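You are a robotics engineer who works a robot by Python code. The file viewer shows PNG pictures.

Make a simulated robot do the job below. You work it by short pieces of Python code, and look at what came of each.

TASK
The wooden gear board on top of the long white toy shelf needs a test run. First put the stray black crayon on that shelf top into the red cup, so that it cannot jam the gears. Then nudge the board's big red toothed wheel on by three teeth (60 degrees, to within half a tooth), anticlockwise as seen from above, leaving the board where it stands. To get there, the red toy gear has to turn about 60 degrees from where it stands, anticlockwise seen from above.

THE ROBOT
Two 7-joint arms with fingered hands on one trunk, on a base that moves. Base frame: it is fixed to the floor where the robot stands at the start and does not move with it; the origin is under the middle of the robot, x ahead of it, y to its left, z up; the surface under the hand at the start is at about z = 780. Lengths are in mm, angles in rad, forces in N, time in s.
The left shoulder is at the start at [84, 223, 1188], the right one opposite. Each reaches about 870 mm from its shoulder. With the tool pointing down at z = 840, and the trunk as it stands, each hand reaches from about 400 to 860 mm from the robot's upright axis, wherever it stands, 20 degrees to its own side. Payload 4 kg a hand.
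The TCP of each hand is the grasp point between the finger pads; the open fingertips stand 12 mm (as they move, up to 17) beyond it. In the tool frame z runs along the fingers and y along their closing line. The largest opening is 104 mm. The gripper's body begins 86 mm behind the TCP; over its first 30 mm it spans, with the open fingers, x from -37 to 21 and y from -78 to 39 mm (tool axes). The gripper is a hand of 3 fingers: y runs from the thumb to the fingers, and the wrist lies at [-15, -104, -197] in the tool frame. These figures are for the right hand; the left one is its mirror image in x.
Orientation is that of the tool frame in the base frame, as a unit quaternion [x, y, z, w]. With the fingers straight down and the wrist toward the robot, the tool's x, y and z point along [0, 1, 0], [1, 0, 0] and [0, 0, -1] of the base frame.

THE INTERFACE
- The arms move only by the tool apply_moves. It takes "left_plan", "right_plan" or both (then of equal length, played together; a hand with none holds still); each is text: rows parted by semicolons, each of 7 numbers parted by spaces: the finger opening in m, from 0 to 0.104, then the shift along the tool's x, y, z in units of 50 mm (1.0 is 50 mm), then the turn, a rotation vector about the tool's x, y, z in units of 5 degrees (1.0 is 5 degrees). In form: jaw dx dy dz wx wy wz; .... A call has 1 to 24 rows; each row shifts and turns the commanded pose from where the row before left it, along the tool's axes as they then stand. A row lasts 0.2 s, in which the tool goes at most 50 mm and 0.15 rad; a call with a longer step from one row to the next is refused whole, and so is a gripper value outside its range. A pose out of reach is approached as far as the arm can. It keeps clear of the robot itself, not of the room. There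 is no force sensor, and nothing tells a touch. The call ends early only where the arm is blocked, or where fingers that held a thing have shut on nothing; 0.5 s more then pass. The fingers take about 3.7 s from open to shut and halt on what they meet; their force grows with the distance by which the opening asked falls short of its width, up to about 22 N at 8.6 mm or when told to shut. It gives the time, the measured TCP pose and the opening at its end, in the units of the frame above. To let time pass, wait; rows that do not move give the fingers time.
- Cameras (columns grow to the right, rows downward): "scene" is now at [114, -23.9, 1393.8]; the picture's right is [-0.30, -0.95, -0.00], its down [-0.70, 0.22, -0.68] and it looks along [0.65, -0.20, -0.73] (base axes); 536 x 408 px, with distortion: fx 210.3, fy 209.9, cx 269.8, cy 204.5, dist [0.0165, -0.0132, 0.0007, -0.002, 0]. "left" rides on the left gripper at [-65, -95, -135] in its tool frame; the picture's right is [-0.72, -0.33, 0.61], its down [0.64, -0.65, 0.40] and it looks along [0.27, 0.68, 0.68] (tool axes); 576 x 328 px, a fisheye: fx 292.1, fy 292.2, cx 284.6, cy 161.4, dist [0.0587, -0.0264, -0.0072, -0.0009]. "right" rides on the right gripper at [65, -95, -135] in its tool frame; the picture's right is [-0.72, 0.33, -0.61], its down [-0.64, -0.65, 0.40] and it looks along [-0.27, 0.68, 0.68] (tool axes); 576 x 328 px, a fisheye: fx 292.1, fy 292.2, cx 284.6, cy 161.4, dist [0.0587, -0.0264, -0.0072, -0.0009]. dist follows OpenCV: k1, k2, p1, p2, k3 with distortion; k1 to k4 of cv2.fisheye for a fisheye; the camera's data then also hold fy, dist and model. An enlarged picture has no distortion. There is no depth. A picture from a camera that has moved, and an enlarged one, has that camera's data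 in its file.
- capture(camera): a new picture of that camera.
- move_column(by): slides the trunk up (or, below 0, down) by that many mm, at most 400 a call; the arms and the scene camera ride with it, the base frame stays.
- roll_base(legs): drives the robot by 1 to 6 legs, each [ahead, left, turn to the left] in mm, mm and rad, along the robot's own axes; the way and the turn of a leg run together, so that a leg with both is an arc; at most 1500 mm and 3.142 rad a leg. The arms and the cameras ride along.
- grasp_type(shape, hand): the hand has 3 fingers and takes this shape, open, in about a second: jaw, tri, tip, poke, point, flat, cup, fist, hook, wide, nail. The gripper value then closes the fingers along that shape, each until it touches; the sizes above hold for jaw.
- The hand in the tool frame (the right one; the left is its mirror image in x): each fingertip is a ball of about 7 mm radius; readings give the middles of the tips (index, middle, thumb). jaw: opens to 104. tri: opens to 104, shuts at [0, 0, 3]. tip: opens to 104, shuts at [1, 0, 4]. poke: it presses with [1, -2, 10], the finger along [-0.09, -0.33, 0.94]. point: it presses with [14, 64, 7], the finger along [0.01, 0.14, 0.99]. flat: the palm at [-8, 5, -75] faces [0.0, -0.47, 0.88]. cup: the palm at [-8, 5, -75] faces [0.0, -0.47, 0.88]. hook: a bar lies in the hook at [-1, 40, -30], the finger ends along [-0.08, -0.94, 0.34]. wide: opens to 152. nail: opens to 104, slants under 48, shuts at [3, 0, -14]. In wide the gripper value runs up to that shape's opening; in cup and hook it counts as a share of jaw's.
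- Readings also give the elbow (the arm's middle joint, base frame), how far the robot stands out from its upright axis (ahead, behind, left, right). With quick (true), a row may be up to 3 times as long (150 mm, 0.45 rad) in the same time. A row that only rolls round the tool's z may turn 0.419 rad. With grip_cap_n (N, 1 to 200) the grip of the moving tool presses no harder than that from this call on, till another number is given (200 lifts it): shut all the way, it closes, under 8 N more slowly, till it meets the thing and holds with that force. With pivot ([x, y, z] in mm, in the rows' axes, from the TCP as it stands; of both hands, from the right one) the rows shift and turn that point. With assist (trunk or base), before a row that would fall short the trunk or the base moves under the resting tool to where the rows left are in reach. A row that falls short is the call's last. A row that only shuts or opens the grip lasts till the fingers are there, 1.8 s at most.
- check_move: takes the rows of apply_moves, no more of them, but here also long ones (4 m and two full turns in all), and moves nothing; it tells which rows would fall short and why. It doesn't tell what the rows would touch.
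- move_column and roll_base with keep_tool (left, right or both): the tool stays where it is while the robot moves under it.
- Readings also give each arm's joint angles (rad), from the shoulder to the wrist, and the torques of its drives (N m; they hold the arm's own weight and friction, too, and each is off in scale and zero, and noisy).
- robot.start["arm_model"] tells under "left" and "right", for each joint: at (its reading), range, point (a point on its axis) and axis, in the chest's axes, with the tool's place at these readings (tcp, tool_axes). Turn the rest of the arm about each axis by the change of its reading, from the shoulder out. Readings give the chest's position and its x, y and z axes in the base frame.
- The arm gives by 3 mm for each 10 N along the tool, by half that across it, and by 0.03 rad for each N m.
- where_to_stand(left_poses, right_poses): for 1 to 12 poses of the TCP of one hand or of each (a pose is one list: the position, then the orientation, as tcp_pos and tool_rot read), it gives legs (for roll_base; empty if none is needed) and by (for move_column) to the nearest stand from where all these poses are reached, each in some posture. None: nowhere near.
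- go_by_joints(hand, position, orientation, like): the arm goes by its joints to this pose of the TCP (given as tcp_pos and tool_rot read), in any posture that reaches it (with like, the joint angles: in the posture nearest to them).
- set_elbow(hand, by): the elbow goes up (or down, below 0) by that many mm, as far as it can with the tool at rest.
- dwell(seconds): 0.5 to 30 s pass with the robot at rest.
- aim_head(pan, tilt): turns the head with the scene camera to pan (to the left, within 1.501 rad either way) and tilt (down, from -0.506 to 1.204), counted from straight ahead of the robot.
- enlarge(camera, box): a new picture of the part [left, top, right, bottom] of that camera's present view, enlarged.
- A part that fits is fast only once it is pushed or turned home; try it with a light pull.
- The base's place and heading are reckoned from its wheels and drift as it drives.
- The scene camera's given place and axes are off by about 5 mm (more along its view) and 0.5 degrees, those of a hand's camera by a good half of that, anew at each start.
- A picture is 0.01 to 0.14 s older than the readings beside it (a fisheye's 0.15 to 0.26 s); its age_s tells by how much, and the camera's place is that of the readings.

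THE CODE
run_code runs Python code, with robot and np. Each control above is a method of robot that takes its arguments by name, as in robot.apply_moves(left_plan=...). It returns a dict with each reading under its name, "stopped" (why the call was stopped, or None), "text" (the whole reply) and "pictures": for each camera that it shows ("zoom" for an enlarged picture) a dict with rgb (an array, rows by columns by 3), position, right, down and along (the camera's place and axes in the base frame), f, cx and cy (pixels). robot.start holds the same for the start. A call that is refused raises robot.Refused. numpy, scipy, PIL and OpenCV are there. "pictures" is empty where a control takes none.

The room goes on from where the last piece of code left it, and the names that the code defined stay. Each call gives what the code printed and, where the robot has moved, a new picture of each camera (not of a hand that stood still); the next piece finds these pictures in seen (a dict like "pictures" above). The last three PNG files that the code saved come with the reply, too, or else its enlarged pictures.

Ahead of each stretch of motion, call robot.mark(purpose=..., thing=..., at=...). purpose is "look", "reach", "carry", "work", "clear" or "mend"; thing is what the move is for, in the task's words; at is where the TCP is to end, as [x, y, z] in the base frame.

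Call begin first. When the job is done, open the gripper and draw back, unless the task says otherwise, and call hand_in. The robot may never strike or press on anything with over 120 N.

Request:
begin()

```text
The code runs in /workdir/runs/start0.
time_s: 0.0
left_tcp_pos: [522.1, 271.0, 1117.4]
left_tool_rot: [0.707, 0.707, 0.001, 0.0]
left_grip_width: 103.8
left_shape: jaw
left_fingertips: [[-6.0, 57.7, 2.9], [10.8, 58.8, 4.4], [-0.6, -59.7, 1.7]]
left_joint angles: [0.735, 0.862, -0.014, 2.094, 0.901, -1.984, 0.614]
left_joint torques: [10.42, 7.94, 4.31, 1.66, -0.33, 0.69, 0.01]
left_elbow: [289.9, 440.2, 1062.7]
right_tcp_pos: [488.6, -171.3, 1035.5]
right_tool_rot: [0.707, 0.707, 0.0, 0.001]
right_grip_width: 103.3
right_shape: jaw
right_fingertips: [[5.5, 57.7, 4.3], [-11.0, 58.7, 3.7], [-0.7, -59.8, 1.9]]
right_joint angles: [0.66, 0.702, -0.29, 2.292, 0.675, -1.983, 0.848]
right_joint torques: [13.7, 4.93, 4.08, 1.93, -0.39, 0.43, -0.12]
right_elbow: [286.3, -399.3, 1008.9]
trunk travel left (down, up): [-598.0, 342.0]
robot x, y, heading: [0.6, 0.7, 0.001]
stands out: [597.0, 305.0, 520.0, 477.0]
chest position: [-12.3, 0.5, 1184.9]
chest axes: [[1.0, 0.0, 0.01], [0.0, 1.0, -0.0003], [-0.01, 0.0003, 1.0]]
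head pan, tilt: [-0.302, 0.831]
at 0 s; pictures: scene, right, left
```

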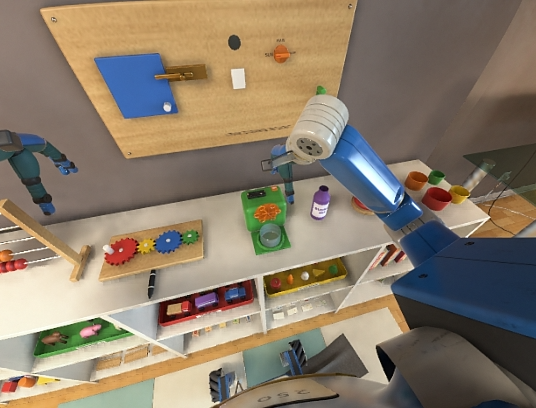

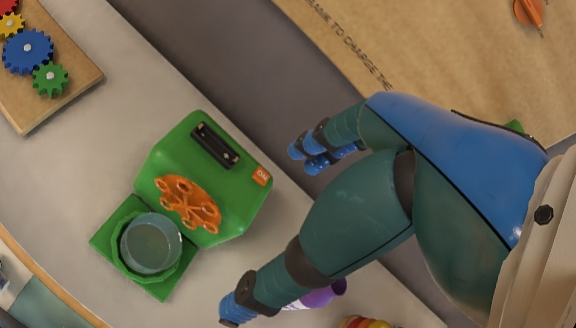

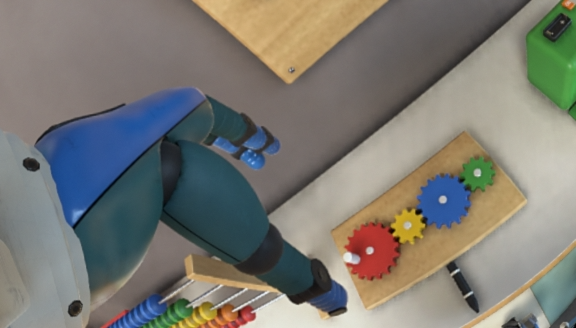

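```python
print(robot.start.keys())
for k,p in robot.start['pictures'].items():
    print(k,{a:b for a,b in p.items() if a!='rgb'})
print(robot.start['arm_model'])
z1=robot.enlarge(camera='scene',box=[90,205,220,305])
z2=robot.enlarge(camera='scene',box=[390,150,490,225])
z3=robot.enlarge(camera='left',box=[320,190,500,320])
for z in (z1,z2,z3):
    p=z['pictures']['zoom'];print(p['rgb'].shape,{a:b for a,b in p.items() if a!='rgb'})
```

```text
dict_keys(['stopped', 'text', 'time_s', 'left_tcp_pos', 'left_tool_rot', 'left_grip_width', 'left_shape', 'left_fingertips', 'left_joint angles', 'left_joint torques', 'left_elbow', 'right_tcp_pos', 'right_tool_rot', 'right_grip_width', 'right_shape', 'right_fingertips', 'right_joint angles', 'right_joint torques', 'right_elbow', 'trunk travel left (down, up)', 'robot x, y, heading', 'stands out', 'chest position', 'chest axes', 'head pan, tilt', 'pictures', 'arm_model'])
scene {'position': array([ 114. ,  -23.9, 1393.8]), 'right': array([-0.2981, -0.9545, -0.0027]), 'down': array([-0.6986,  0.2201, -0.6809]), 'along': array([ 0.6505, -0.2011, -0.7324]), 'f': 210.3, 'cx': 269.8, 'cy': 204.5, 'fy': 209.9, 'dist': array([ 0.0165, -0.0132,  0.0007, -0.002 ,  0.    ]), 'model': 'radial', 'age_s': 0.033}
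right {'position': array([ 394.3, -105. , 1169.5]), 'right': array([ 0.3264, -0.7177,  0.6152]), 'down': array([-0.6515, -0.6423, -0.4037]), 'along': array([ 0.6848, -0.2691, -0.6772]), 'f': 292.1, 'cx': 284.6, 'cy': 161.4, 'fy': 292.2, 'dist': array([ 0.0587, -0.0264, -0.0072, -0.0009]), 'model': 'fisheye', 'age_s': 0.185}
left {'position': array([ 427.3,  207.5, 1251.9]), 'right': array([-0.3246, -0.7198, -0.6136]), 'down': array([-0.653 ,  0.6399, -0.4052]), 'along': array([ 0.6843,  0.2691, -0.6777]), 'f': 292.1, 'cx': 284.6, 'cy': 161.4, 'fy': 292.2, 'dist': array([ 0.0587, -0.0264, -0.0072, -0.0009]), 'model': 'fisheye', 'age_s': 0.236}
{'left': {'at': [0.73496, 0.86254, -0.01484, 2.09509, 0.90042, -1.98496, 0.61348], 'range': [[-1.15192, 2.96706], [-0.40143, 2.56563], [-2.56563, 2.56563], [0.03491, 2.51327], [-2.86234, 2.86234], [-2.00713, 2.00713], [-3.00197, 3.00197]], 'point': [[81.8, 154.6, -2.8], [95.7, 223.0, 2.2], [149.7, 289.8, -40.8], [298.4, 439.2, -122.3], [362.2, 400.0, -46.3], [442.8, 285.0, 119.9], [475.1, 285.1, 75.4]], 'axis': [[-0.003, -0.9552, -0.2958], [0.7482, -0.1984, 0.6331], [-0.5628, -0.6952, 0.4473], [0.3403, -0.6879, -0.641], [-0.3704, 0.5285, -0.7638], [-0.4659, -0.8171, -0.3395], [-0.5866, -0.002, 0.8099]], 'slides': [False, False, False, False, False, False, False], 'tcp': [543.5, 270.4, -79.3], 'tool_axes': [[-0.0005, 1.0, 0.0021], [0.9998, 0.0006, -0.0189], [-0.0189, 0.0021, -0.9998]]}, 'right': {'at': [0.65921, 0.70197, -0.2906, 2.29162, 0.67544, -1.98269, 0.84858], 'range': [[-1.15192, 2.96706], [-0.40143, 2.56563], [-2.56563, 2.56563], [0.03491, 2.51327], [-2.86234, 2.86234], [-2.00713, 2.00713], [-3.00197, 3.00197]], 'point': [[81.8, -155.4, -2.9], [94.5, -224.1, 1.1], [148.0, -280.6, -55.1], [297.9, -400.5, -174.5], [353.0, -335.4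, -110.4], [408.6, -185.6, 37.3], [440.9, -185.7, -7.2]], 'axis': [[0.0029, -0.9554, 0.2952], [-0.7963, -0.1808, -0.5772], [0.5578, -0.5886, -0.5852], [0.004, -0.7031, 0.711], [0.2554, 0.6882, 0.6791], [0.6076, -0.6606, 0.4409], [0.5869, -0.0005, -0.8097]], 'slides': [False, False, False, False, False, False, False], 'tcp': [509.4, -170.7, -161.8], 'tool_axes': [[-0.0002, 1.0, -0.0008], [0.9998, 0.0002, -0.0186], [-0.0185, -0.0008, -0.9998]]}}
(408, 536, 3) {'position': array([ 114. ,  -23.9, 1393.8]), 'right': array([-0.2981, -0.9545, -0.0027]), 'down': array([-0.6986,  0.2201, -0.6809]), 'along': array([ 0.6505, -0.2011, -0.7324]), 'f': 860.8, 'cx': 733.3, 'cy': -1.5, 'age_s': 0.033}
(408, 536, 3) {'position': array([ 114. ,  -23.9, 1393.8]), 'right': array([-0.2981, -0.9545, -0.0027]), 'down': array([-0.6986,  0.2201, -0.6809]), 'along': array([ 0.6505, -0.2011, -0.7324]), 'f': 1112.2, 'cx': -635.5, 'cy': 295.3, 'age_s': 0.033}
(576, 576, 3) {'position': array([ 427.3,  207.5, 1251.9]), 'right': array([-0.3246, -0.7198, -0.6136]), 'down': array([-0.653 ,  0.6399, -0.4052]), 'along': array([ 0.6843,  0.2691, -0.6777]), 'f': 656.8, 'cx': -80.3, 'cy': 13.9, 'age_s': 0.236}
at 0 s; pictures: 002_zoom.png, 003_zoom.png, 004_zoom.png
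```

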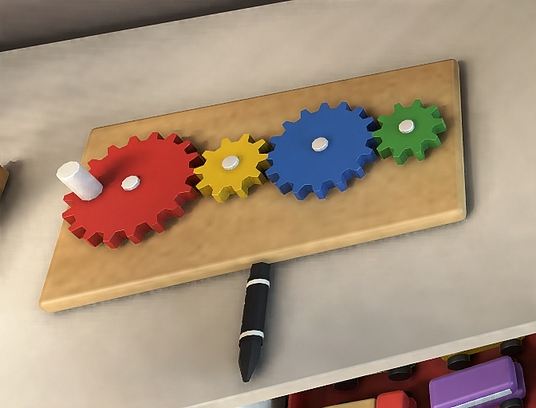

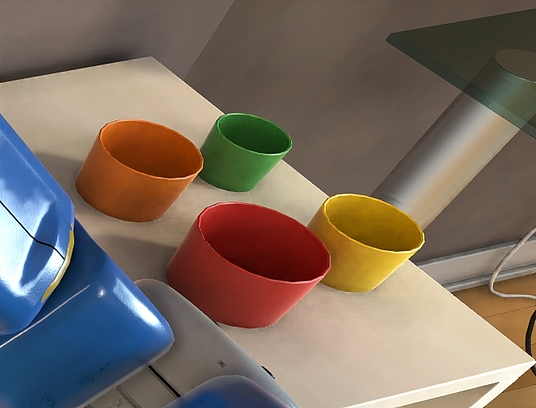

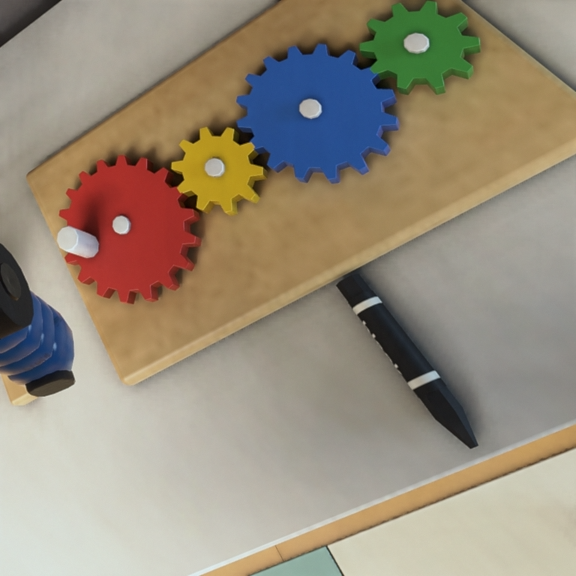

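```python
import cv2
from PIL import Image
from scipy.spatial.transform import Rotation as R
np.set_printoptions(precision=2,suppress=True,linewidth=160)
def ray(p,u,v):
    if 'dist' in p and p.get('model'):
        K=np.array([[p['f'],0,p['cx']],[0,p.get('fy',p['f']),p['cy']],[0,0,1.]])
        pt=np.array([[[u,v]]],float)
        if p['model']=='fisheye': x,y=cv2.fisheye.undistortPoints(pt,K,np.array(p['dist'],float))[0,0]
        else: x,y=cv2.undistortPoints(pt,K,np.array(p['dist'],float))[0,0]
    else: x,y=(u-p['cx'])/p['f'],(v-p['cy'])/p['f']
    d=p['along']+x*p['right']+y*p['down']
    return np.array(p['position'],float),d/np.linalg.norm(d)
def onz(p,u,v,z):
    o,d=ray(p,u,v);return o+d*(z-o[2])/d[2]
def tri(*obs):
    A=np.zeros((3,3));b=np.zeros(3);rs=[]
    for p,u,v in obs:
        o,d=ray(p,u,v);M=np.eye(3)-np.outer(d,d);A+=M;b+=M@o;rs.append((o,M))
    X=np.linalg.solve(A,b)
    return X,np.array([np.linalg.norm(M@(X-o)) for o,M in rs])
def proj(p,X):
    X=np.atleast_2d(X).astype(float)-p['position']
    c=np.stack([X@p['right'],X@p['down'],X@p['along']],1)
    if 'dist' in p and p.get('model'):
        K=np.array([[p['f'],0,p['cx']],[0,p.get('fy',p['f']),p['cy']],[0,0,1.]])
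        if p['model']=='fisheye': return cv2.fisheye.projectPoints(c[None],np.zeros(3),np.zeros(3),K,np.array(p['dist'],float))[0][0]
        return cv2.projectPoints(c,np.zeros(3),np.zeros(3),K,np.array(p['dist'],float))[0][:,0]
    return np.stack([p['cx']+p['f']*c[:,0]/c[:,2],p['cy']+p['f']*c[:,1]/c[:,2]],1)
def zoom(cam,box): return robot.enlarge(camera=cam,box=[int(round(b)) for b in box])['pictures']['zoom']
S1,S2,L1=[z['pictures']['zoom'] for z in (z1,z2,z3)]
for n,a,b in [('red hub',(130,182),(121,224)),('yel',(231,162),(214,166.5)),('blue',(319.5,143.5),(310,107.5)),('green',(406,126),(416.5,42)),('peg top',(68,170),(68,238)),('tip',(246,380),(475,445)),('band1',(257.5,281),(367,303)),('band2',(251.5,333),(423,379)),('FL corner',(39,303),(123,378)),('BL corner',(92,128),(27,175))]:
    print(n,*tri((S1,*a),(L1,*b)))
S3=zoom('scene',[95,225,155,275]); L3=zoom('left',[335,215,405,285]); S4=zoom('scene',[0,170,140,310])
```

```text
red hub [596.87 323.8  800.05] [1.75 1.75]
yel [593.59 249.93 799.09] [1.68 1.68]
blue [588.81 181.27 801.92] [1.89 1.89]
green [584.77 112.97 803.  ] [2.06 2.06]
peg top [597.86 352.54 830.03] [1.76 1.76]
tip [419.93 235.45 776.39] [2.17 2.17]
band1 [491.39 231.08 780.75] [1.5 1.5]
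band2 [451.6  233.61 779.35] [1.13 1.13]
FL corner [522.1  382.91 779.64] [2.26 2.26]
BL corner [678.48 373.74 782.34] [1.49 1.49]
at 0 s; pictures: 005_zoom.png, 006_zoom.png, 007_zoom.png
```

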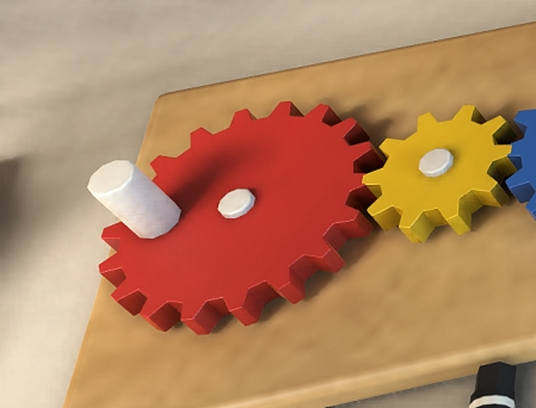

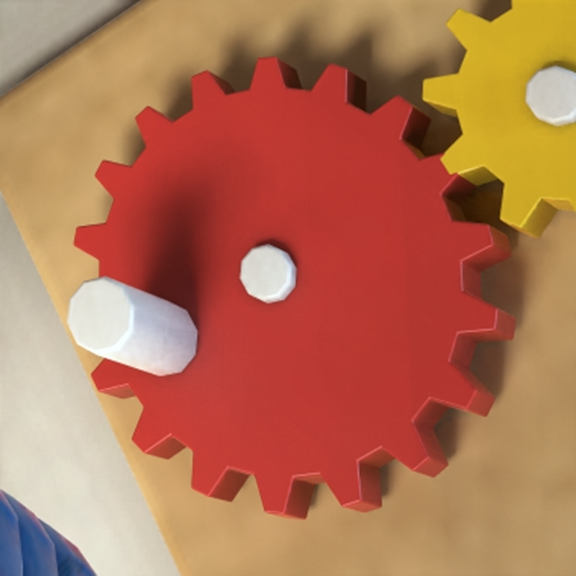

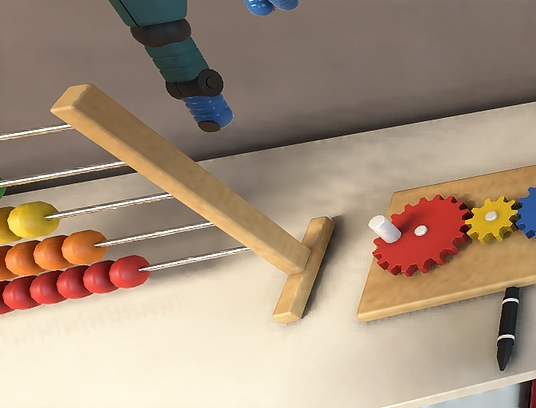

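```python
R1=zoom('right',[0,0,140,140]); L4=zoom('left',[425,245,500,320]); S5=zoom('scene',[125,262,180,304])
```

```text
at 0 s; pictures: 008_zoom.png, 009_zoom.png, 010_zoom.png
```

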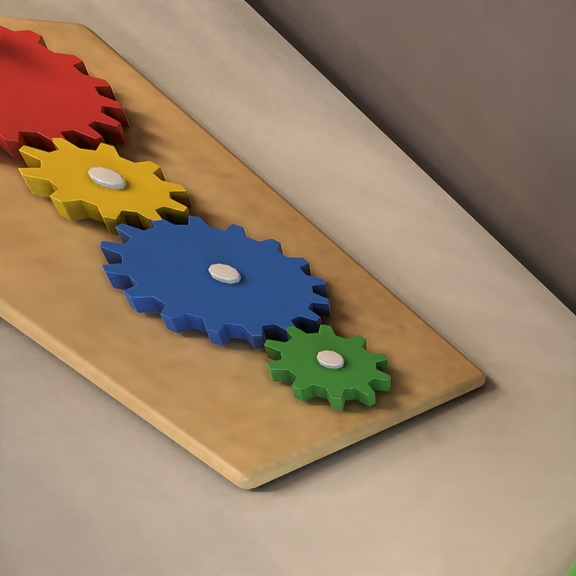

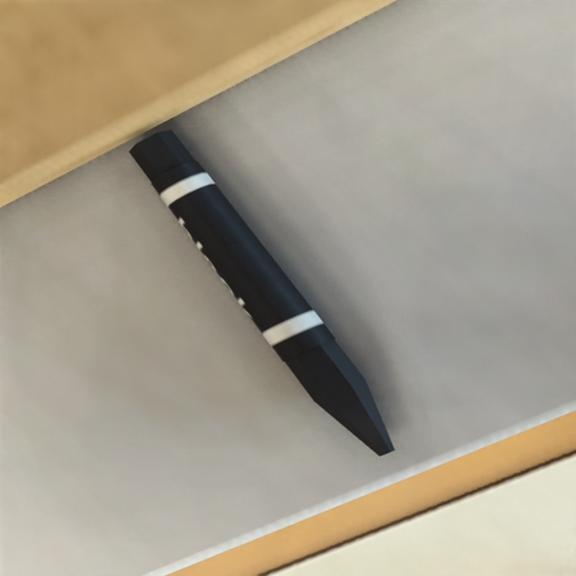

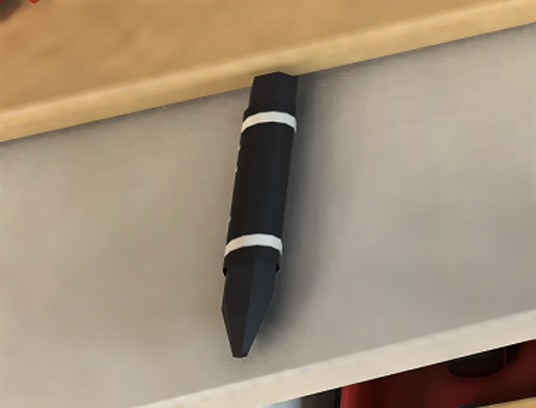

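```python
for n,a,b,c in [('yel',(231,162),(214,166.5),(106,176.5)),('blue',(319.5,143.5),(310,107.5),(224.5,272)),('green',(406,126),(416.5,42),(330.5,357.5))]:
    print(n,*tri((R1,*c),(L1,*b)),'|',*tri((S1,*a),(R1,*c)),'|',*tri((S1,*a),(R1,*c),(L1,*b)))
print('corner FR top',*tri((S1,465,210),(R1,243,481)),'BR top',*tri((S1,457,60),(R1,485,376)))
for z in (775,780,785):
    print(z)
    for n,uv in [('buttL',(130,151)),('buttR',(171,131)),('b1L',(161,197)),('b1R',(211,175)),('b2L',(266,340)),('b2R',(320,316)),('tip',(387,453))]:
        print('  ',n,onz(L4,*uv,z+7))
    print('  edge',onz(L4,170,566,z),onz(L4,560,407,z))
    print('  board lower edge',onz(L4,10,203,z),onz(L4,380,7,z))
```

```text
yel [585.57 247.59 815.65] [2.92 2.92] | [579.75 243.78 817.25] [1.73 1.73] | [585.58 247.7  812.18] [3.44 2.86 4.09]
blue [582.49 181.26 815.28] [2.78 2.78] | [576.96 178.14 816.97] [1.58 1.58] | [582.5  181.08 812.04] [3.11 2.71 3.86]
green [579.26 114.76 815.21] [2.7 2.7] | [573.57 111.9  817.18] [1.79 1.79] | [579.31 114.19 811.78] [3.21 2.76 3.79]
corner FR top [492.69  76.83 801.54] [2.17 2.17] BR top [645.01  69.   801.62] [2.07 2.07]
775
   buttL [506.74 236.65 782.  ]
   buttR [505.77 223.3  782.  ]
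   b1L [492.63 238.1  782.  ]
   b1R [491.16 222.69 782.  ]
   b2L [451.97 240.34 782.  ]
   b2R [451.12 224.84 782.  ]
   tip [420.64 234.26 782.  ]
  edge [419.25 300.05 775.  ] [414.22 194.28 775.  ]
  board lower edge [512.46 277.31 775.  ] [506.97 154.48 775.  ]
780
   buttL [505.89 236.34 787.  ]
   buttR [504.94 223.14 787.  ]
   b1L [491.93 237.78 787.  ]
   b1R [490.48 222.53 787.  ]
   b2L [451.71 239.99 787.  ]
   b2R [450.86 224.66 787.  ]
   tip [420.71 233.97 787.  ]
  edge [419.34 299.08 780.  ] [414.36 194.42 780.  ]
  board lower edge [511.57 276.57 780.  ] [506.14 155.04 780.  ]
785
   buttL [505.05 236.03 792.  ]
   buttR [504.1  222.97 792.  ]
   b1L [491.24 237.45 792.  ]
   b1R [489.8  222.36 792.  ]
   b2L [451.45 239.64 792.  ]
   b2R [450.61 224.47 792.  ]
   tip [420.78 233.69 792.  ]
  edge [419.42 298.11 785.  ] [414.49 194.56 785.  ]
  board lower edge [510.68 275.84 785.  ] [505.3  155.59 785.  ]
at 0 s; pictures: none, as the robot has not moved
```

```python
S0=robot.start['pictures']['scene']
S6=zoom('scene',[412,178,472,223])
S7=zoom('scene',[230,140,420,285])
def topview(p,z,x0,x1,y0,y1,s=2):
    xs=np.arange(x1,x0,-1/s);ys=np.arange(y1,y0,-1/s)
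    Y,X=np.meshgrid(ys,xs);P=np.stack([X.ravel(),Y.ravel(),np.full(X.size,z)],1)
    uv=proj(p,P).reshape(X.shape+(2,)).astype(np.float32)
    return cv2.remap(np.ascontiguousarray(p['rgb']),uv[...,0],uv[...,1],cv2.INTER_CUBIC)
Image.fromarray(S6['rgb']).resize((1072,816),Image.LANCZOS).save('a.png')
Image.fromarray(S7['rgb']).resize((1072,816),Image.LANCZOS).save('b.png')
Image.fromarray(topview(S0,780,300,850,-1100,900,0.6)).save('c.png')
print('abacus foot',onz(S4,274,318,780),onz(S4,298,322,780),onz(S4,334,225,780),onz(S4,300,270,795))
print('shelf corners',onz(S2,152,57,780),onz(S2,534,361,780))
```

```text
abacus foot [543.1  465.81 780.  ] [530.8  440.72 780.  ] [649.28 433.98 780.  ] [584.75 443.79 795.  ]
shelf corners [ 728.52 -987.85  780.  ] [ 348.11 -967.22  780.  ]
at 0 s; pictures: a.png, b.png, c.png
```

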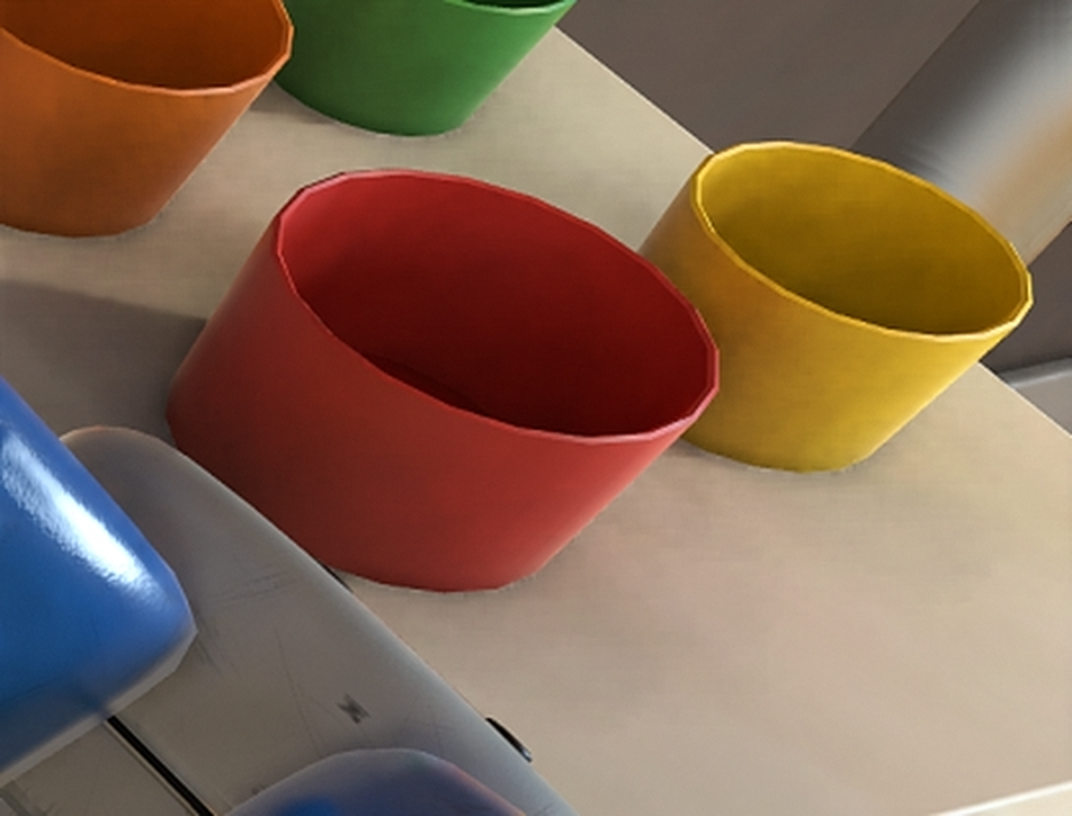

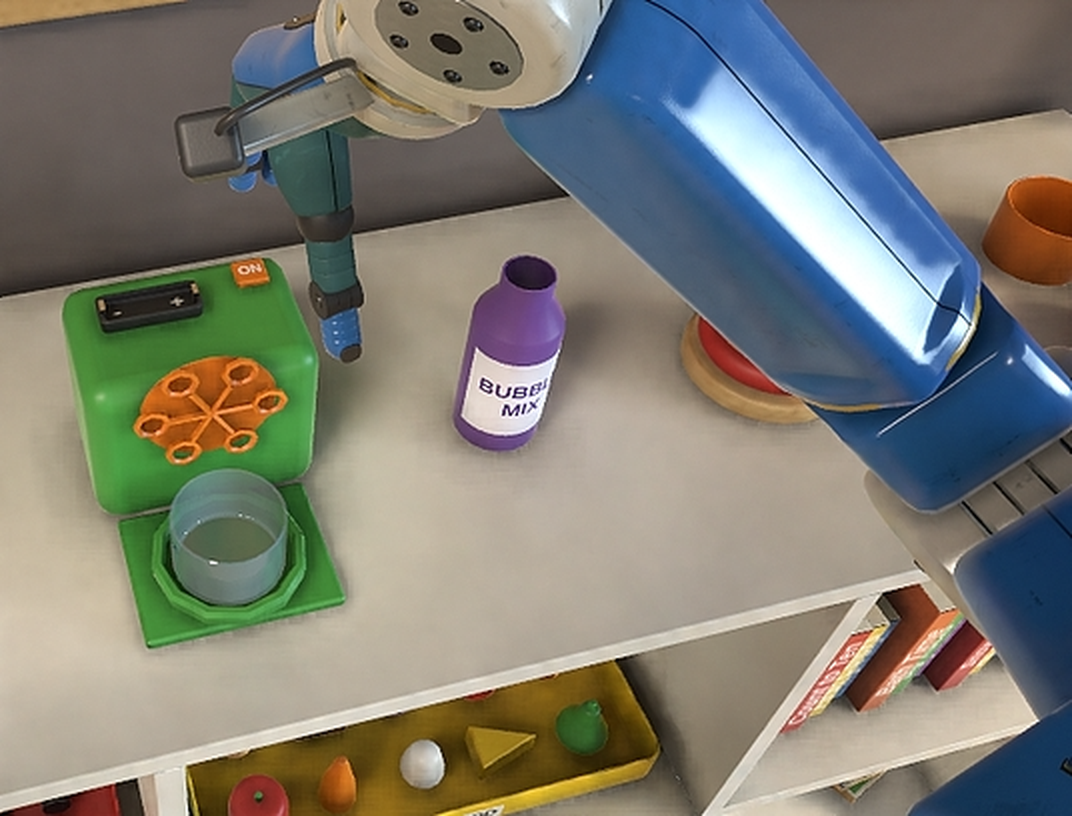

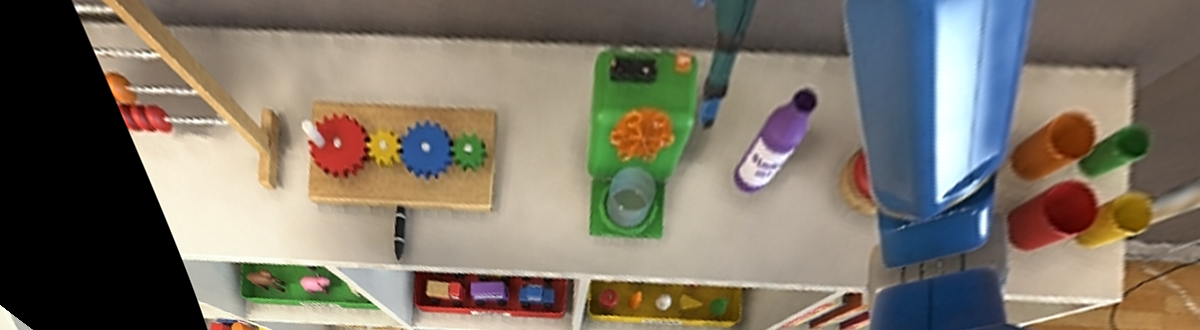

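```python
from scipy.optimize import least_squares
rim=np.array([(277,222),(300,189),(345,172),(410,170),(480,183),(560,211),(640,255),(695,305),(718,355),(716,395),(690,425),(650,440),(590,442),(520,432),(440,406),(380,372),(320,325),(280,270)])/2
foot=np.array([(166,415),(172,440),(345,574),(390,586),(440,591),(495,588),(530,574)])/2
def circ(P):
    A=np.c_[2*P[:,:2],np.ones(len(P))];s=np.linalg.lstsq(A,(P[:,:2]**2).sum(1),rcond=None)[0]
    r=np.sqrt(s[2]+s[0]**2+s[1]**2);return s[:2],r,np.std(np.linalg.norm(P[:,:2]-s[:2],axis=1))
print('foot',circ(np.array([onz(S6,*uv,780) for uv in foot])))
for z in (820,830,835,840,850): print(z,circ(np.array([onz(S6,*uv,z) for uv in rim])))
print('bottle foot',onz(S7,497/2,420/2,780),[onz(S7,530/2,272/2,z) for z in (880,900,920)])
print('machine',onz(S7,110/2,515/2,780),[onz(S7,75/2,385/2,z) for z in (860,880,900,920)])
print('abacus top',[onz(S4,72,98,z) for z in (980,1000,1020,1040,1060)])
Ls=robot.start['pictures']['left']
print('abacus top tri',*tri((S4,72,98),(Ls,189,266)))
print('wall/back edge',onz(S0,150,203.5,780),onz(S0,240,187,780))
R2=zoom('right',[260,230,420,328]);L5=zoom('left',[150,200,360,328])
```

```text
foot (array([ 470.07, -812.21]), np.float64(38.960808240202134), np.float64(0.19589799185552673))
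820 (array([ 476.69, -828.02]), np.float64(42.90296813674974), np.float64(0.36113900012210276))
830 (array([ 470.37, -814.01]), np.float64(42.15526914517969), np.float64(0.35484518694465095))
835 (array([ 467.21, -807.  ]), np.float64(41.781419649378556), np.float64(0.351698280355923))
840 (array([ 464.05, -799.99]), np.float64(41.40757015358223), np.float64(0.34855137376718176))
850 (array([ 457.73, -785.98]), np.float64(40.659871162013125), np.float64(0.342257560589728))
bottle foot [ 553.85 -352.58  780.  ] [array([ 587.82, -374.24,  880.  ]), array([ 569.38, -360.6 ,  900.  ]), array([ 550.93, -346.97,  920.  ])]
machine [556.   -84.14 780.  ] [array([598.32, -78.65, 860.  ]), array([580.17, -76.6 , 880.  ]), array([562.02, -74.55, 900.  ]), array([543.88, -72.5 , 920.  ])]
abacus top [array([703.12, 554.69, 980.  ]), array([ 674.64,  526.72, 1000.  ]), array([ 646.17,  498.76, 1020.  ]), array([ 617.7 ,  470.79, 1040.  ]), array([ 589.22,  442.83, 1060.  ])]
abacus top tri [ 610.44  463.81 1045.18] [0.16 0.16]
wall/back edge [807.99 260.94 780.  ] [ 796.52 -100.57  780.  ]
at 0 s; pictures: 013_zoom.png, 014_zoom.png
```

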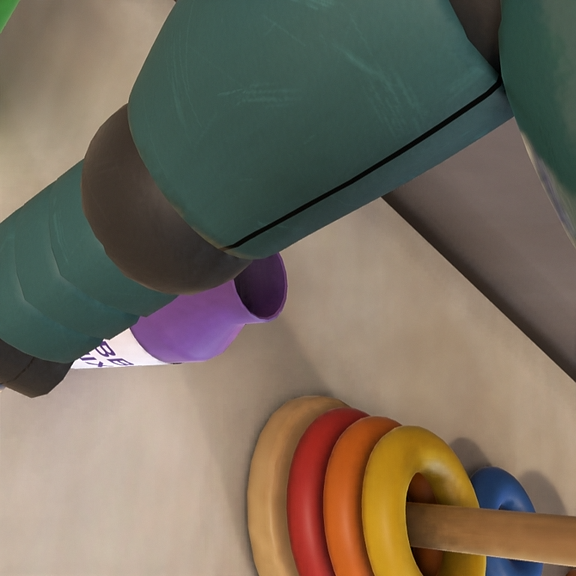

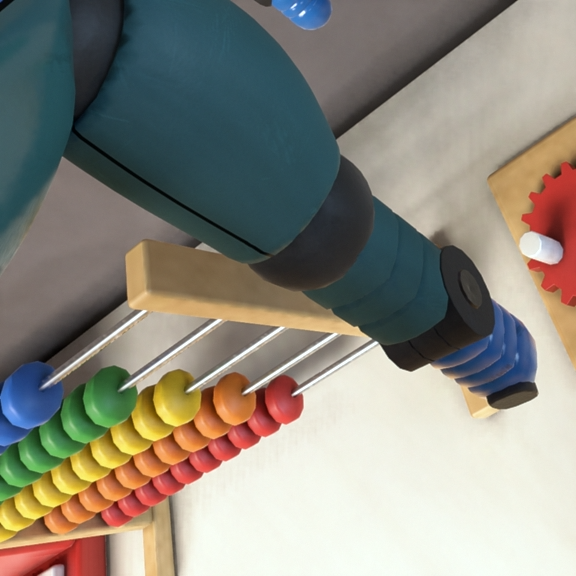

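```python
R0=R.from_matrix(np.array([[0,1,0],[1,0,0],[0,0,-1.]]).T)
def ori(yaw,ty=0,tx=0): return R.from_euler('z',yaw,degrees=True)*R0*R.from_euler('x',tx,degrees=True)*R.from_euler('y',ty,degrees=True)
last=robot.start
def pose(h,r=None):
    r=r or last; return np.array(r[h+'_tcp_pos'],float),R.from_quat(r[h+'_tool_rot'])
def rows(p0,r0,seq):
    out=[]
    for p,r,g in seq:
        d=r0.inv().apply(np.array(p,float)-p0)/50;w=np.degrees((r0.inv()*r).as_rotvec())/5
        out.append('%.4f '%(g/1000)+' '.join('%.5f'%x for x in (*d,*w)));p0,r0=np.array(p,float),r
    return '; '.join(out)
print(ori(87,-20).as_matrix())
p0,r0=pose('right')
for a in (0,-20):
  for yaw,ty in [(-60,45),(-60,65),(-30,45),(-30,65),(0,45),(0,65),(-90,45),(-90,65)]:
    seq=[((455,200,900),ori(80,a),27),((455,232,790),ori(87,a),27),((455,200,900),ori(80,a),27),((440,-100,980),ori(40,0),27),((430,-500,990),ori(yaw/2,ty/2),27),((470,-813,930),ori(yaw,ty),27),((470,-813,840),ori(yaw,ty),27)]
    c=robot.check_move(right_plan=rows(p0,r0,seq));print(a,yaw,ty,c['text'])
print(c.keys())
```

```text
[[-0.94  0.05  0.34]
 [ 0.05  1.   -0.02]
 [-0.34  0.   -0.94]]
0 -60 45 right hand would fall short: row 7 (row 7: the arm is stretched; short by 9.0 mm and 0.0 rad; the last pose is in reach with the trunk moved by -50.0 mm; with assist the robot looks for a place from which the rows are in reach)
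right fingertips at the last pose, as now bent (base frame): [[506.0, -859.0, 840.0], [497.0, -866.0, 827.0], [443.0, -760.0, 837.0]]
0 -60 65 right hand would fall short: row 7 (row 7: the arm is stretched; short by 88.0 mm and 0.0 rad; the last pose is in reach with the trunk moved by -100.0 mm; with assist the robot looks for a place from which the rows are in reach)
right fingertips at the last pose, as now bent (base frame): [[505.0, -860.0, 842.0], [500.0, -864.0, 826.0], [444.0, -760.0, 837.0]]
0 -30 45 right hand would fall short: row 6, 7 (row 6: the arm is stretched; short by 74.0 mm and 0.105 rad; no clear posture reaches the last pose from here; it does with the base 0.0 mm ahead and -200.0 to the left; with assist the robot looks for a place from which the rows are in reach)
right fingertips at the last pose, as now bent (base frame): [[525.0, -836.0, 840.0], [520.0, -846.0, 827.0], [421.0, -781.0, 837.0]]
0 -30 65 right hand would fall short: row 6, 7 (row 6: the arm is stretched; short by 108.0 mm and 0.209 rad; no clear posture reaches the last pose from here; it does with the base 0.0 mm ahead and -200.0 to the left and the trunk moved by -150.0; with assist the robot looks for a place from which the rows are in reach)
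right fingertips at the last pose, as now bent (base frame): [[524.0, -837.0, 842.0], [522.0, -843.0, 826.0], [421.0, -781.0, 837.0]]
0 0 45 right hand would fall short: row 6, 7 (row 6: the arm is stretched; short by 141.0 mm and 0.157 rad; no clear posture reaches the last pose from here; it does with the base 0.0 mm ahead and -300.0 to the left; with assist the robot looks for a place from which the rows are in reach)
right fingertips at the last pose, as now bent (base frame): [[530.0, -806.0, 840.0], [531.0, -817.0, 827.0], [413.0, -811.0, 837.0]]
0 0 65 right hand would fall short: row 6, 7 (row 6: the arm is stretched; short by 172.0 mm and 0.297 rad; no clear posture reaches the last pose from here; it does with the base 0.0 mm ahead and -300.0 to the left and the trunk moved by -150.0; with assist the robot looks for a place from which the rows are in reach)
right fingertips at the last pose, as now bent (base frame): [[530.0, -807.0, 842.0], [531.0, -813.0, 826.0], [413.0, -810.0, 837.0]]
0 -90 45 every row is in reach
right fingertips at the last pose, as now bent (base frame): [[478.0, -870.0, 840.0], [467.0, -871.0, 827.0], [473.0, -753.0, 837.0]]
0 -90 65 every row is in reach
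right fingertips at the last pose, as now bent (base frame): [[477.0, -870.0, 842.0], [471.0, -871.0, 826.0], [473.0, -753.0, 837.0]]
-20 -60 45 right hand would fall short: row 7 (row 7: the arm is stretched; short by 11.0 mm and 0.0 rad; the last pose is in reach with the trunk moved by -50.0 mm; with assist the robot looks for a place from which the rows are in reach)
right fingertips at the last pose, as now bent (base frame): [[506.0, -859.0, 840.0], [497.0, -866.0, 827.0], [443.0, -760.0, 837.0]]
-20 -60 65 right hand would fall short: row 7 (row 7: the arm is stretched; short by 90.0 mm and 0.0 rad; the last pose is in reach with the trunk moved by -100.0 mm; with assist the robot looks for a place from which the rows are in reach)
right fingertips at the last pose, as now bent (base frame): [[505.0, -860.0, 842.0], [500.0, -864.0, 826.0], [444.0, -760.0, 837.0]]
-20 -30 45 right hand would fall short: row 6, 7 (row 6: the arm is stretched; short by 74.0 mm and 0.105 rad; no clear posture reaches the last pose from here; it does with the base 0.0 mm ahead and -200.0 to the left; with assist the robot looks for a place from which the rows are in reach)
right fingertips at the last pose, as now bent (base frame): [[525.0, -836.0, 840.0], [520.0, -846.0, 827.0], [421.0, -781.0, 837.0]]
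-20 -30 65 right hand would fall short: row 6, 7 (row 6: the arm is stretched; short by 108.0 mm and 0.209 rad; no clear posture reaches the last pose from here; it does with the base 0.0 mm ahead and -200.0 to the left and the trunk moved by -150.0; with assist the robot looks for a place from which the rows are in reach)
right fingertips at the last pose, as now bent (base frame): [[524.0, -837.0, 842.0], [522.0, -843.0, 826.0], [421.0, -781.0, 837.0]]
-20 0 45 right hand would fall short: row 6, 7 (row 6: the arm is stretched; short by 141.0 mm and 0.157 rad; no clear posture reaches the last pose from here; it does with the base 0.0 mm ahead and -300.0 to the left; with assist the robot looks for a place from which the rows are in reach)
right fingertips at the last pose, as now bent (base frame): [[530.0, -806.0, 840.0], [531.0, -817.0, 827.0], [413.0, -811.0, 837.0]]
-20 0 65 right hand would fall short: row 6, 7 (row 6: the arm is stretched; short by 172.0 mm and 0.297 rad; no clear posture reaches the last pose from here; it does with the base 0.0 mm ahead and -300.0 to the left and the trunk moved by -150.0; with assist the robot looks for a place from which the rows are in reach)
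right fingertips at the last pose, as now bent (base frame): [[530.0, -807.0, 842.0], [531.0, -813.0, 826.0], [413.0, -810.0, 837.0]]
-20 -90 45 every row is in reach
right fingertips at the last pose, as now bent (base frame): [[478.0, -870.0, 840.0], [467.0, -871.0, 827.0], [473.0, -753.0, 837.0]]
-20 -90 65 every row is in reach
right fingertips at the last pose, as now bent (base frame): [[477.0, -870.0, 842.0], [471.0, -871.0, 826.0], [473.0, -753.0, 837.0]]
dict_keys(['stopped', 'text', 'every row is in reach', 'right fingertips at the last pose, as now bent (base frame)', 'pictures'])
at 0 s; pictures: scene
```

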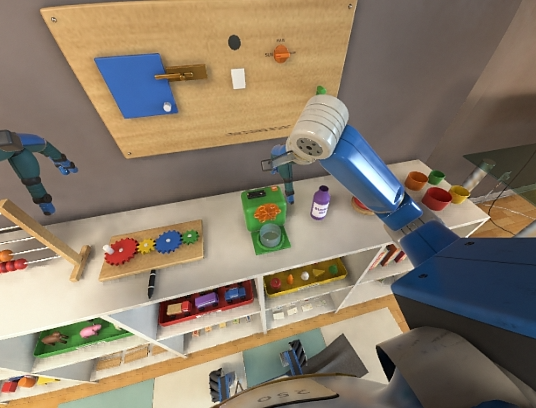

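```python
from scipy.interpolate import PchipInterpolator, CubicSpline
def ease(n,a=0.25):
    t=np.linspace(0,1,2001);v=np.minimum(1,np.minimum(t,1-t)/a);v=np.sin(v*np.pi/2)
    s=np.cumsum(v);s=(s-s[0])/(s[-1]-s[0]);return np.interp(np.arange(1,n+1)/n,t,s)
def path(W,n,a=0.25):
    # W rows: x,y,z,yaw,ty,tx,grip
    W=np.array(W,float)
    d=[max(np.linalg.norm(b[:3]-c[:3])/50,(ori(*c[3:6]).inv()*ori(*b[3:6])).magnitude()/0.15,1e-3) for c,b in zip(W[:-1],W[1:])]
    s=np.r_[0,np.cumsum(d)];s/=s[-1]
    Q=PchipInterpolator(s,W)(ease(n,a))
    return [(q[:3],ori(*q[3:6]),q[6]) for q in Q]
def show(r,h):
    print('stopped:',r['stopped'],'t',r['time_s'])
    for k in ('tcp_pos','tool_rot','grip_width','fingertips','joint angles','joint torques','elbow'): print(' ',k,r[h+'_'+k])
    print('  chest',r['chest position'],'base',r['robot x, y, heading'])
def go(h,seq,dry=False,**kw):
    global last
    p0,r0=pose(h);plan=rows(p0,r0,seq)
    A=np.array([[float(x) for x in r.split()] for r in plan.split(';')])
    c=robot.check_move(**{h+'_plan':plan})
    print('max step',np.linalg.norm(A[:,1:4],axis=1).max()*50,np.radians(np.linalg.norm(A[:,4:],axis=1).max()*5),c['text'])
    if dry or 'every row is in reach' not in c['text']: return None
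    last=robot.apply_moves(**{h+'_plan':plan},**kw);show(last,h);return last
robot.mark(purpose='reach',thing='black crayon',at=[457,232,790])
last=robot.grasp_type(shape='nail',hand='right');show(last,'right')
p0,_=pose('right')
seq=path([(*p0,0,0,0,103),(470,-10,995,36,0,0,70),(459,170,920,74,0,0,36),(457,232,835,87,0,0,28)],17)
go('right',seq)
```

```text
stopped: None t 0.9
  tcp_pos [488.1, -171.4, 1035.1]
  tool_rot [0.707, 0.707, 0.0, 0.001]
  grip_width 102.9
  fingertips [[1.6, 58.1, 2.9], [-9.4, -2.9, -42.1], [-0.7, -59.8, 1.9]]
  joint angles [0.656, 0.703, -0.291, 2.295, 0.674, -1.983, 0.85]
  joint torques [13.38, 4.98, 4.0, 1.83, -0.39, 0.52, -0.15]
  elbow [285.5, -396.7, 1010.1]
  chest [-12.3, 0.5, 1184.9] base [0.6, 0.7, 0.001]
max step 35.23741859515251 0.12200113270828164 every row is in reach
right fingertips at the last pose, as now bent (base frame): [[461.0, 291.0, 830.0], [468.0, 229.0, 875.0], [456.0, 174.0, 831.0]]
stopped: None t 5.6
  tcp_pos [458.6, 234.1, 833.6]
  tool_rot [0.026, 1.0, -0.002, 0.0]
  grip_width 28.8
  fingertips [[2.2, 22.3, -13.9], [-9.3, -4.1, -46.6], [2.0, -22.3, -14.8]]
  joint angles [1.0, 0.054, -1.047, 1.274, 1.096, -1.04, -0.326]
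  joint torques [15.8, -1.45, 4.77, 4.04, 0.31, 0.67, -0.18]
  elbow [350.1, -166.6, 1015.2]
  chest [-12.1, 1.9, 1186.6] base [0.6, 0.7, 0.001]
at 6 s; pictures: scene, right
```

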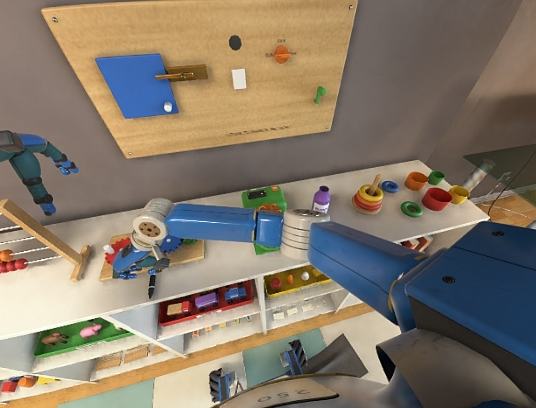

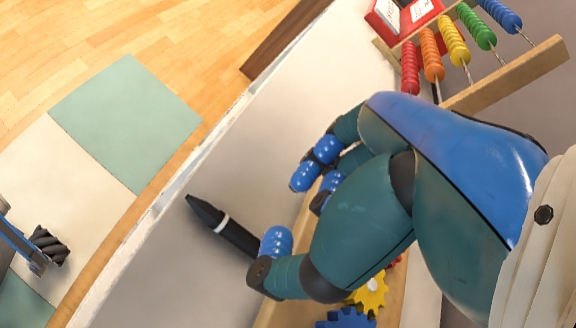

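```python
H1=dict(seen);hov=last
R3=zoom('right',[175,150,345,310]);R4=zoom('right',[330,245,410,325]);S8=zoom('scene',[105,235,195,305])
Image.fromarray(R3['rgb']).resize((1152,1152),Image.LANCZOS).save('a.png')
Image.fromarray(R4['rgb']).save('b.png')
Image.fromarray(S8['rgb']).resize((1072,816),Image.LANCZOS).save('c.png')
p,r=pose('right')
tips=p+r.apply(last['right_fingertips']);print(tips,proj(R3,tips)*2,proj(S8,tips)*2)
```

```text
[[457.56 256.54 847.41]
 [467.68 229.71 880.22]
 [455.45 211.99 848.49]] [[ 833.97  202.  ]
 [1099.88  369.12]
 [ 687.33  565.02]] [[331.4  486.2 ]
 [396.82 348.12]
 [535.15 437.6 ]]
at 6 s; pictures: a.png, b.png, c.png
```

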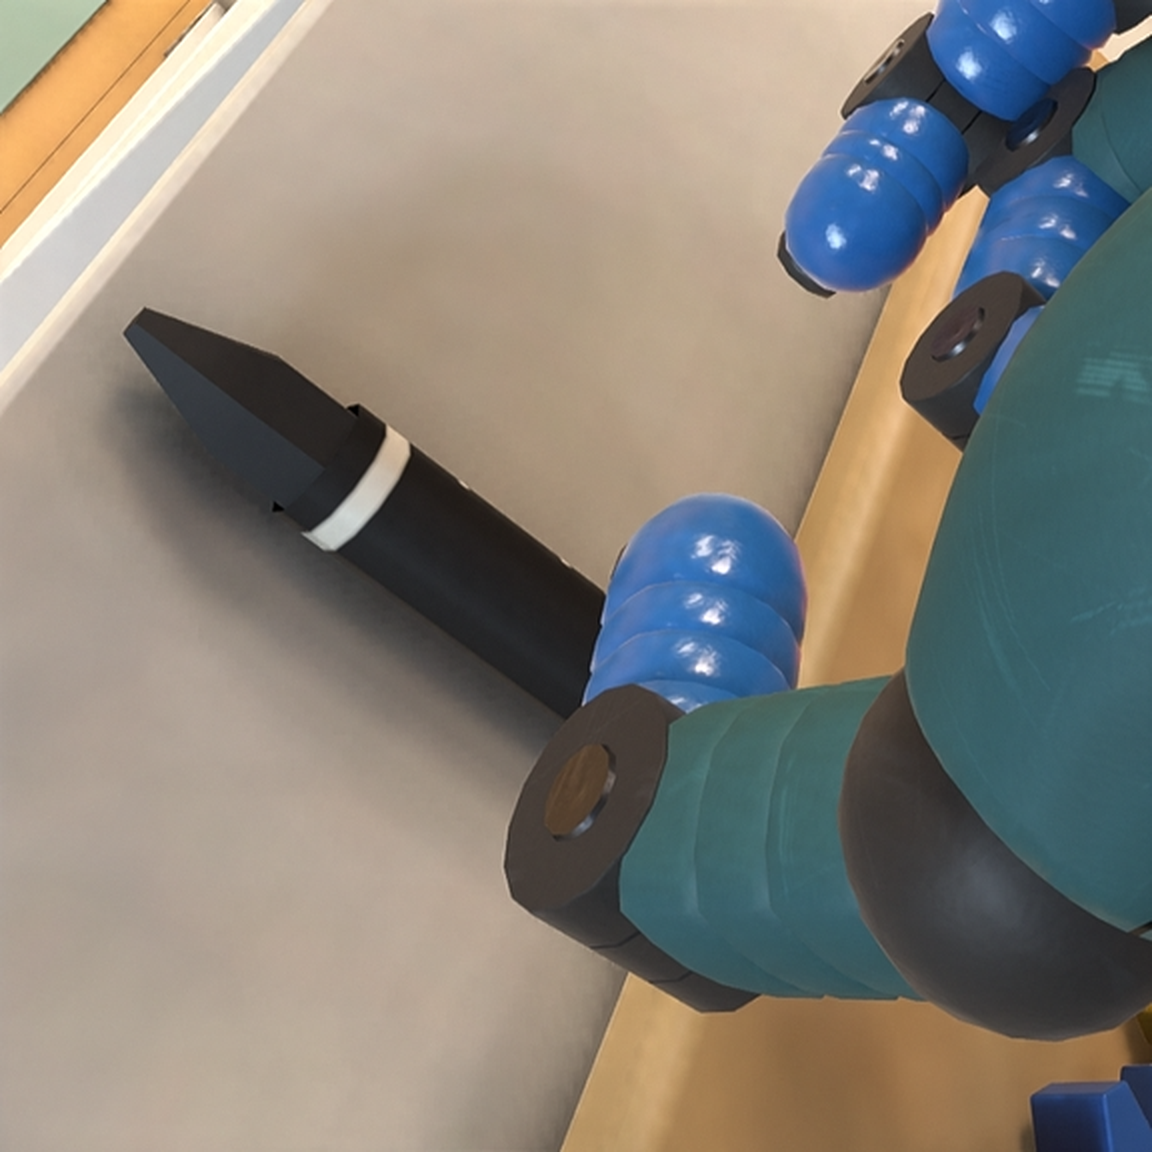

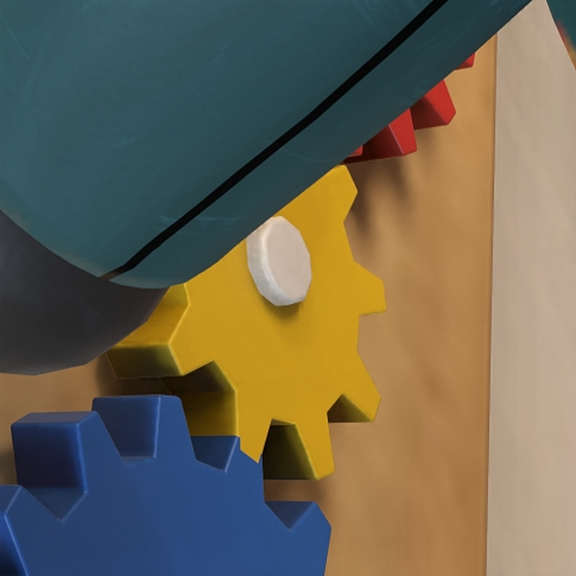

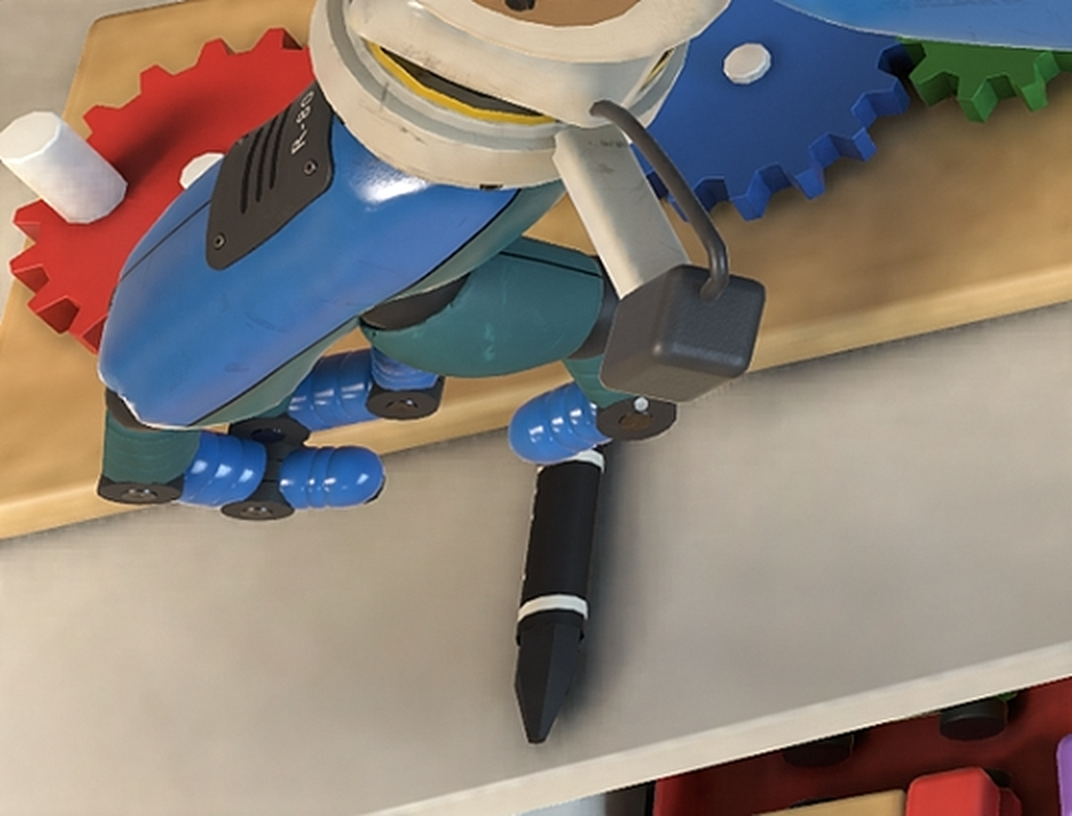

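```python
def corr(p,e):
    B=np.stack([p['right'],p['down'],p['along']],1);B2=B@R.from_rotvec(np.radians(e[3:])).as_matrix()
    q=dict(p);q['position']=p['position']+B@e[:3];q['right'],q['down'],q['along']=B2.T;return q
OBS=[]
def add(n,*o):
    for c,p,u,v in o: OBS.append((n,c,p,u,v))
add('red',('s',S3,236,201.5),('l',L3,266.5,273))
add('yel',('s',S3,435,161),('l',L1,213.5,166.5),('r',R1,106,176.5),('r',R4,284,259))
add('blue',('s',S1,319.5,143.5),('l',L1,310,107.5),('r',R1,224.5,272),('s',S8,372.5,31))
add('green',('s',S1,406,126),('l',L1,416.5,42),('r',R1,330.5,357.5))
add('peg',('s',S3,111,176.5),('l',L3,100,314))
add('tip',('s',S5,239.5,355),('l',L4,386.5,451.5),('r',R3,67.5,160.5),('s',S8,268,369))
add('FR',('s',S1,465,210),('r',R1,243,481))
add('BR',('s',S1,457,60),('r',R1,485,376))
FIX=[('r',R3,428,111,tips[0]),('r',R3,356,293.5,tips[2]),('s',S8,176,238,tips[0]),('s',S8,270.5,216,tips[2])]
def BA():
    names=sorted({o[0] for o in OBS});X0=[tri(*[(o[2],o[3],o[4]) for o in OBS if o[0]==n])[0] for n in names]
    sig={'s':np.array([3,3,5,.35,.35,.35]),'l':np.array([2,2,3,.2,.2,.2]),'r':np.array([2,2,3,.2,.2,.2])}
    def unpack(x): return dict(zip('slr',x[:18].reshape(3,6))),dict(zip(names,x[18:].reshape(-1,3)))
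    def res(x):
        E,X=unpack(x);out=[E[c]/sig[c] for c in 'slr']
        for n,c,p,u,v in OBS:
            q=corr(p,E[c]);d=(X[n]-q['position'])@q['along'];out.append((proj(q,X[n])[0]-(u,v))*d/p['f']/0.7)
        for c,p,u,v,P in FIX:
            q=corr(p,E[c]);d=(P-q['position'])@q['along'];out.append((proj(q,P)[0]-(u,v))*d/p['f']/(1.5 if c=='s' else 0.5))
        zs=np.array([X[n][2] for n in ('red','yel','blue','green')]);out.append((zs-zs.mean())/0.3)
        return np.concatenate(out)
    s=least_squares(res,np.r_[np.zeros(18),np.ravel(X0)]);E,X=unpack(s.x)
    sd=np.sqrt(np.diag(np.linalg.inv(s.jac.T@s.jac)));_,SX=unpack(sd)
    print('cost',s.cost,len(s.fun)-len(s.x));print(E);print(s.fun[18:])
    for n in names: print(n,X[n],SX[n])
    return E,X
E,X=BA()
Lc=corr(L4,E['l']);zc=X['tip'][2]
for n,uv in [('buttL',(130,151)),('buttR',(171,131)),('b1L',(161,197)),('b1R',(211,175)),('b2L',(266,340)),('b2R',(320,316))]: print(n,onz(Lc,*uv,zc))
Rc=corr(R3,E['r']);print('b2 mid',onz(Rc,358/2,490/2,zc),'further',onz(Rc,560/2,635/2,zc))
```

```text
cost 12.499692557997609 34
{'s': array([-1.31,  0.74,  0.04,  0.14, -0.18, -0.24]), 'l': array([ 0.27,  3.38, -3.  , -0.31,  0.06,  0.06]), 'r': array([-1.73, -1.08,  3.69,  0.01, -0.09, -0.28])}
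[-0.18  0.04  0.14 -0.16  0.45 -0.29  0.52 -0.06  0.02 -0.83  0.05 -0.35 -0.07  0.26 -0.11 -0.01 -0.06 -0.12  0.32 -0.2  -0.08  0.41 -0.53  0.11  0.22  0.7
  0.22 -0.2  -0.15  0.32  0.28 -0.14  0.16  0.4   0.98  0.15  0.22  0.49 -0.76 -0.56 -0.02  0.95 -0.23 -0.31 -0.12  0.37 -0.16 -1.25 -0.82  0.49 -1.39  0.85
  0.83  0.32 -0.02 -0.27 -0.    0.29]
BR [649.83  72.59 795.1 ] [3.06 1.47 3.9 ]
FR [495.16  79.17 796.82] [1.62 1.14 3.16]
blue [580.82 182.83 809.97] [1.86 1.14 2.37]
green [577.59 115.69 810.05] [1.81 0.9  2.36]
peg [588.49 350.84 839.55] [2.51 2.39 3.45]
red [587.05 322.37 809.96] [2.02 1.86 2.37]
tip [414.07 236.16 783.87] [1.01 1.4  2.6 ]
yel [584.12 250.   809.89] [1.96 1.44 2.35]
buttL [499.77 238.76 783.87]
buttR [498.83 225.46 783.87]
b1L [485.72 240.18 783.87]
b1R [484.29 224.82 783.87]
b2L [445.21 242.34 783.87]
b2R [444.39 226.88 783.87]
b2 mid [444.76 234.19 783.87] further [475.19 233.41 783.87]
at 6 s; pictures: none, as the robot has not moved
```

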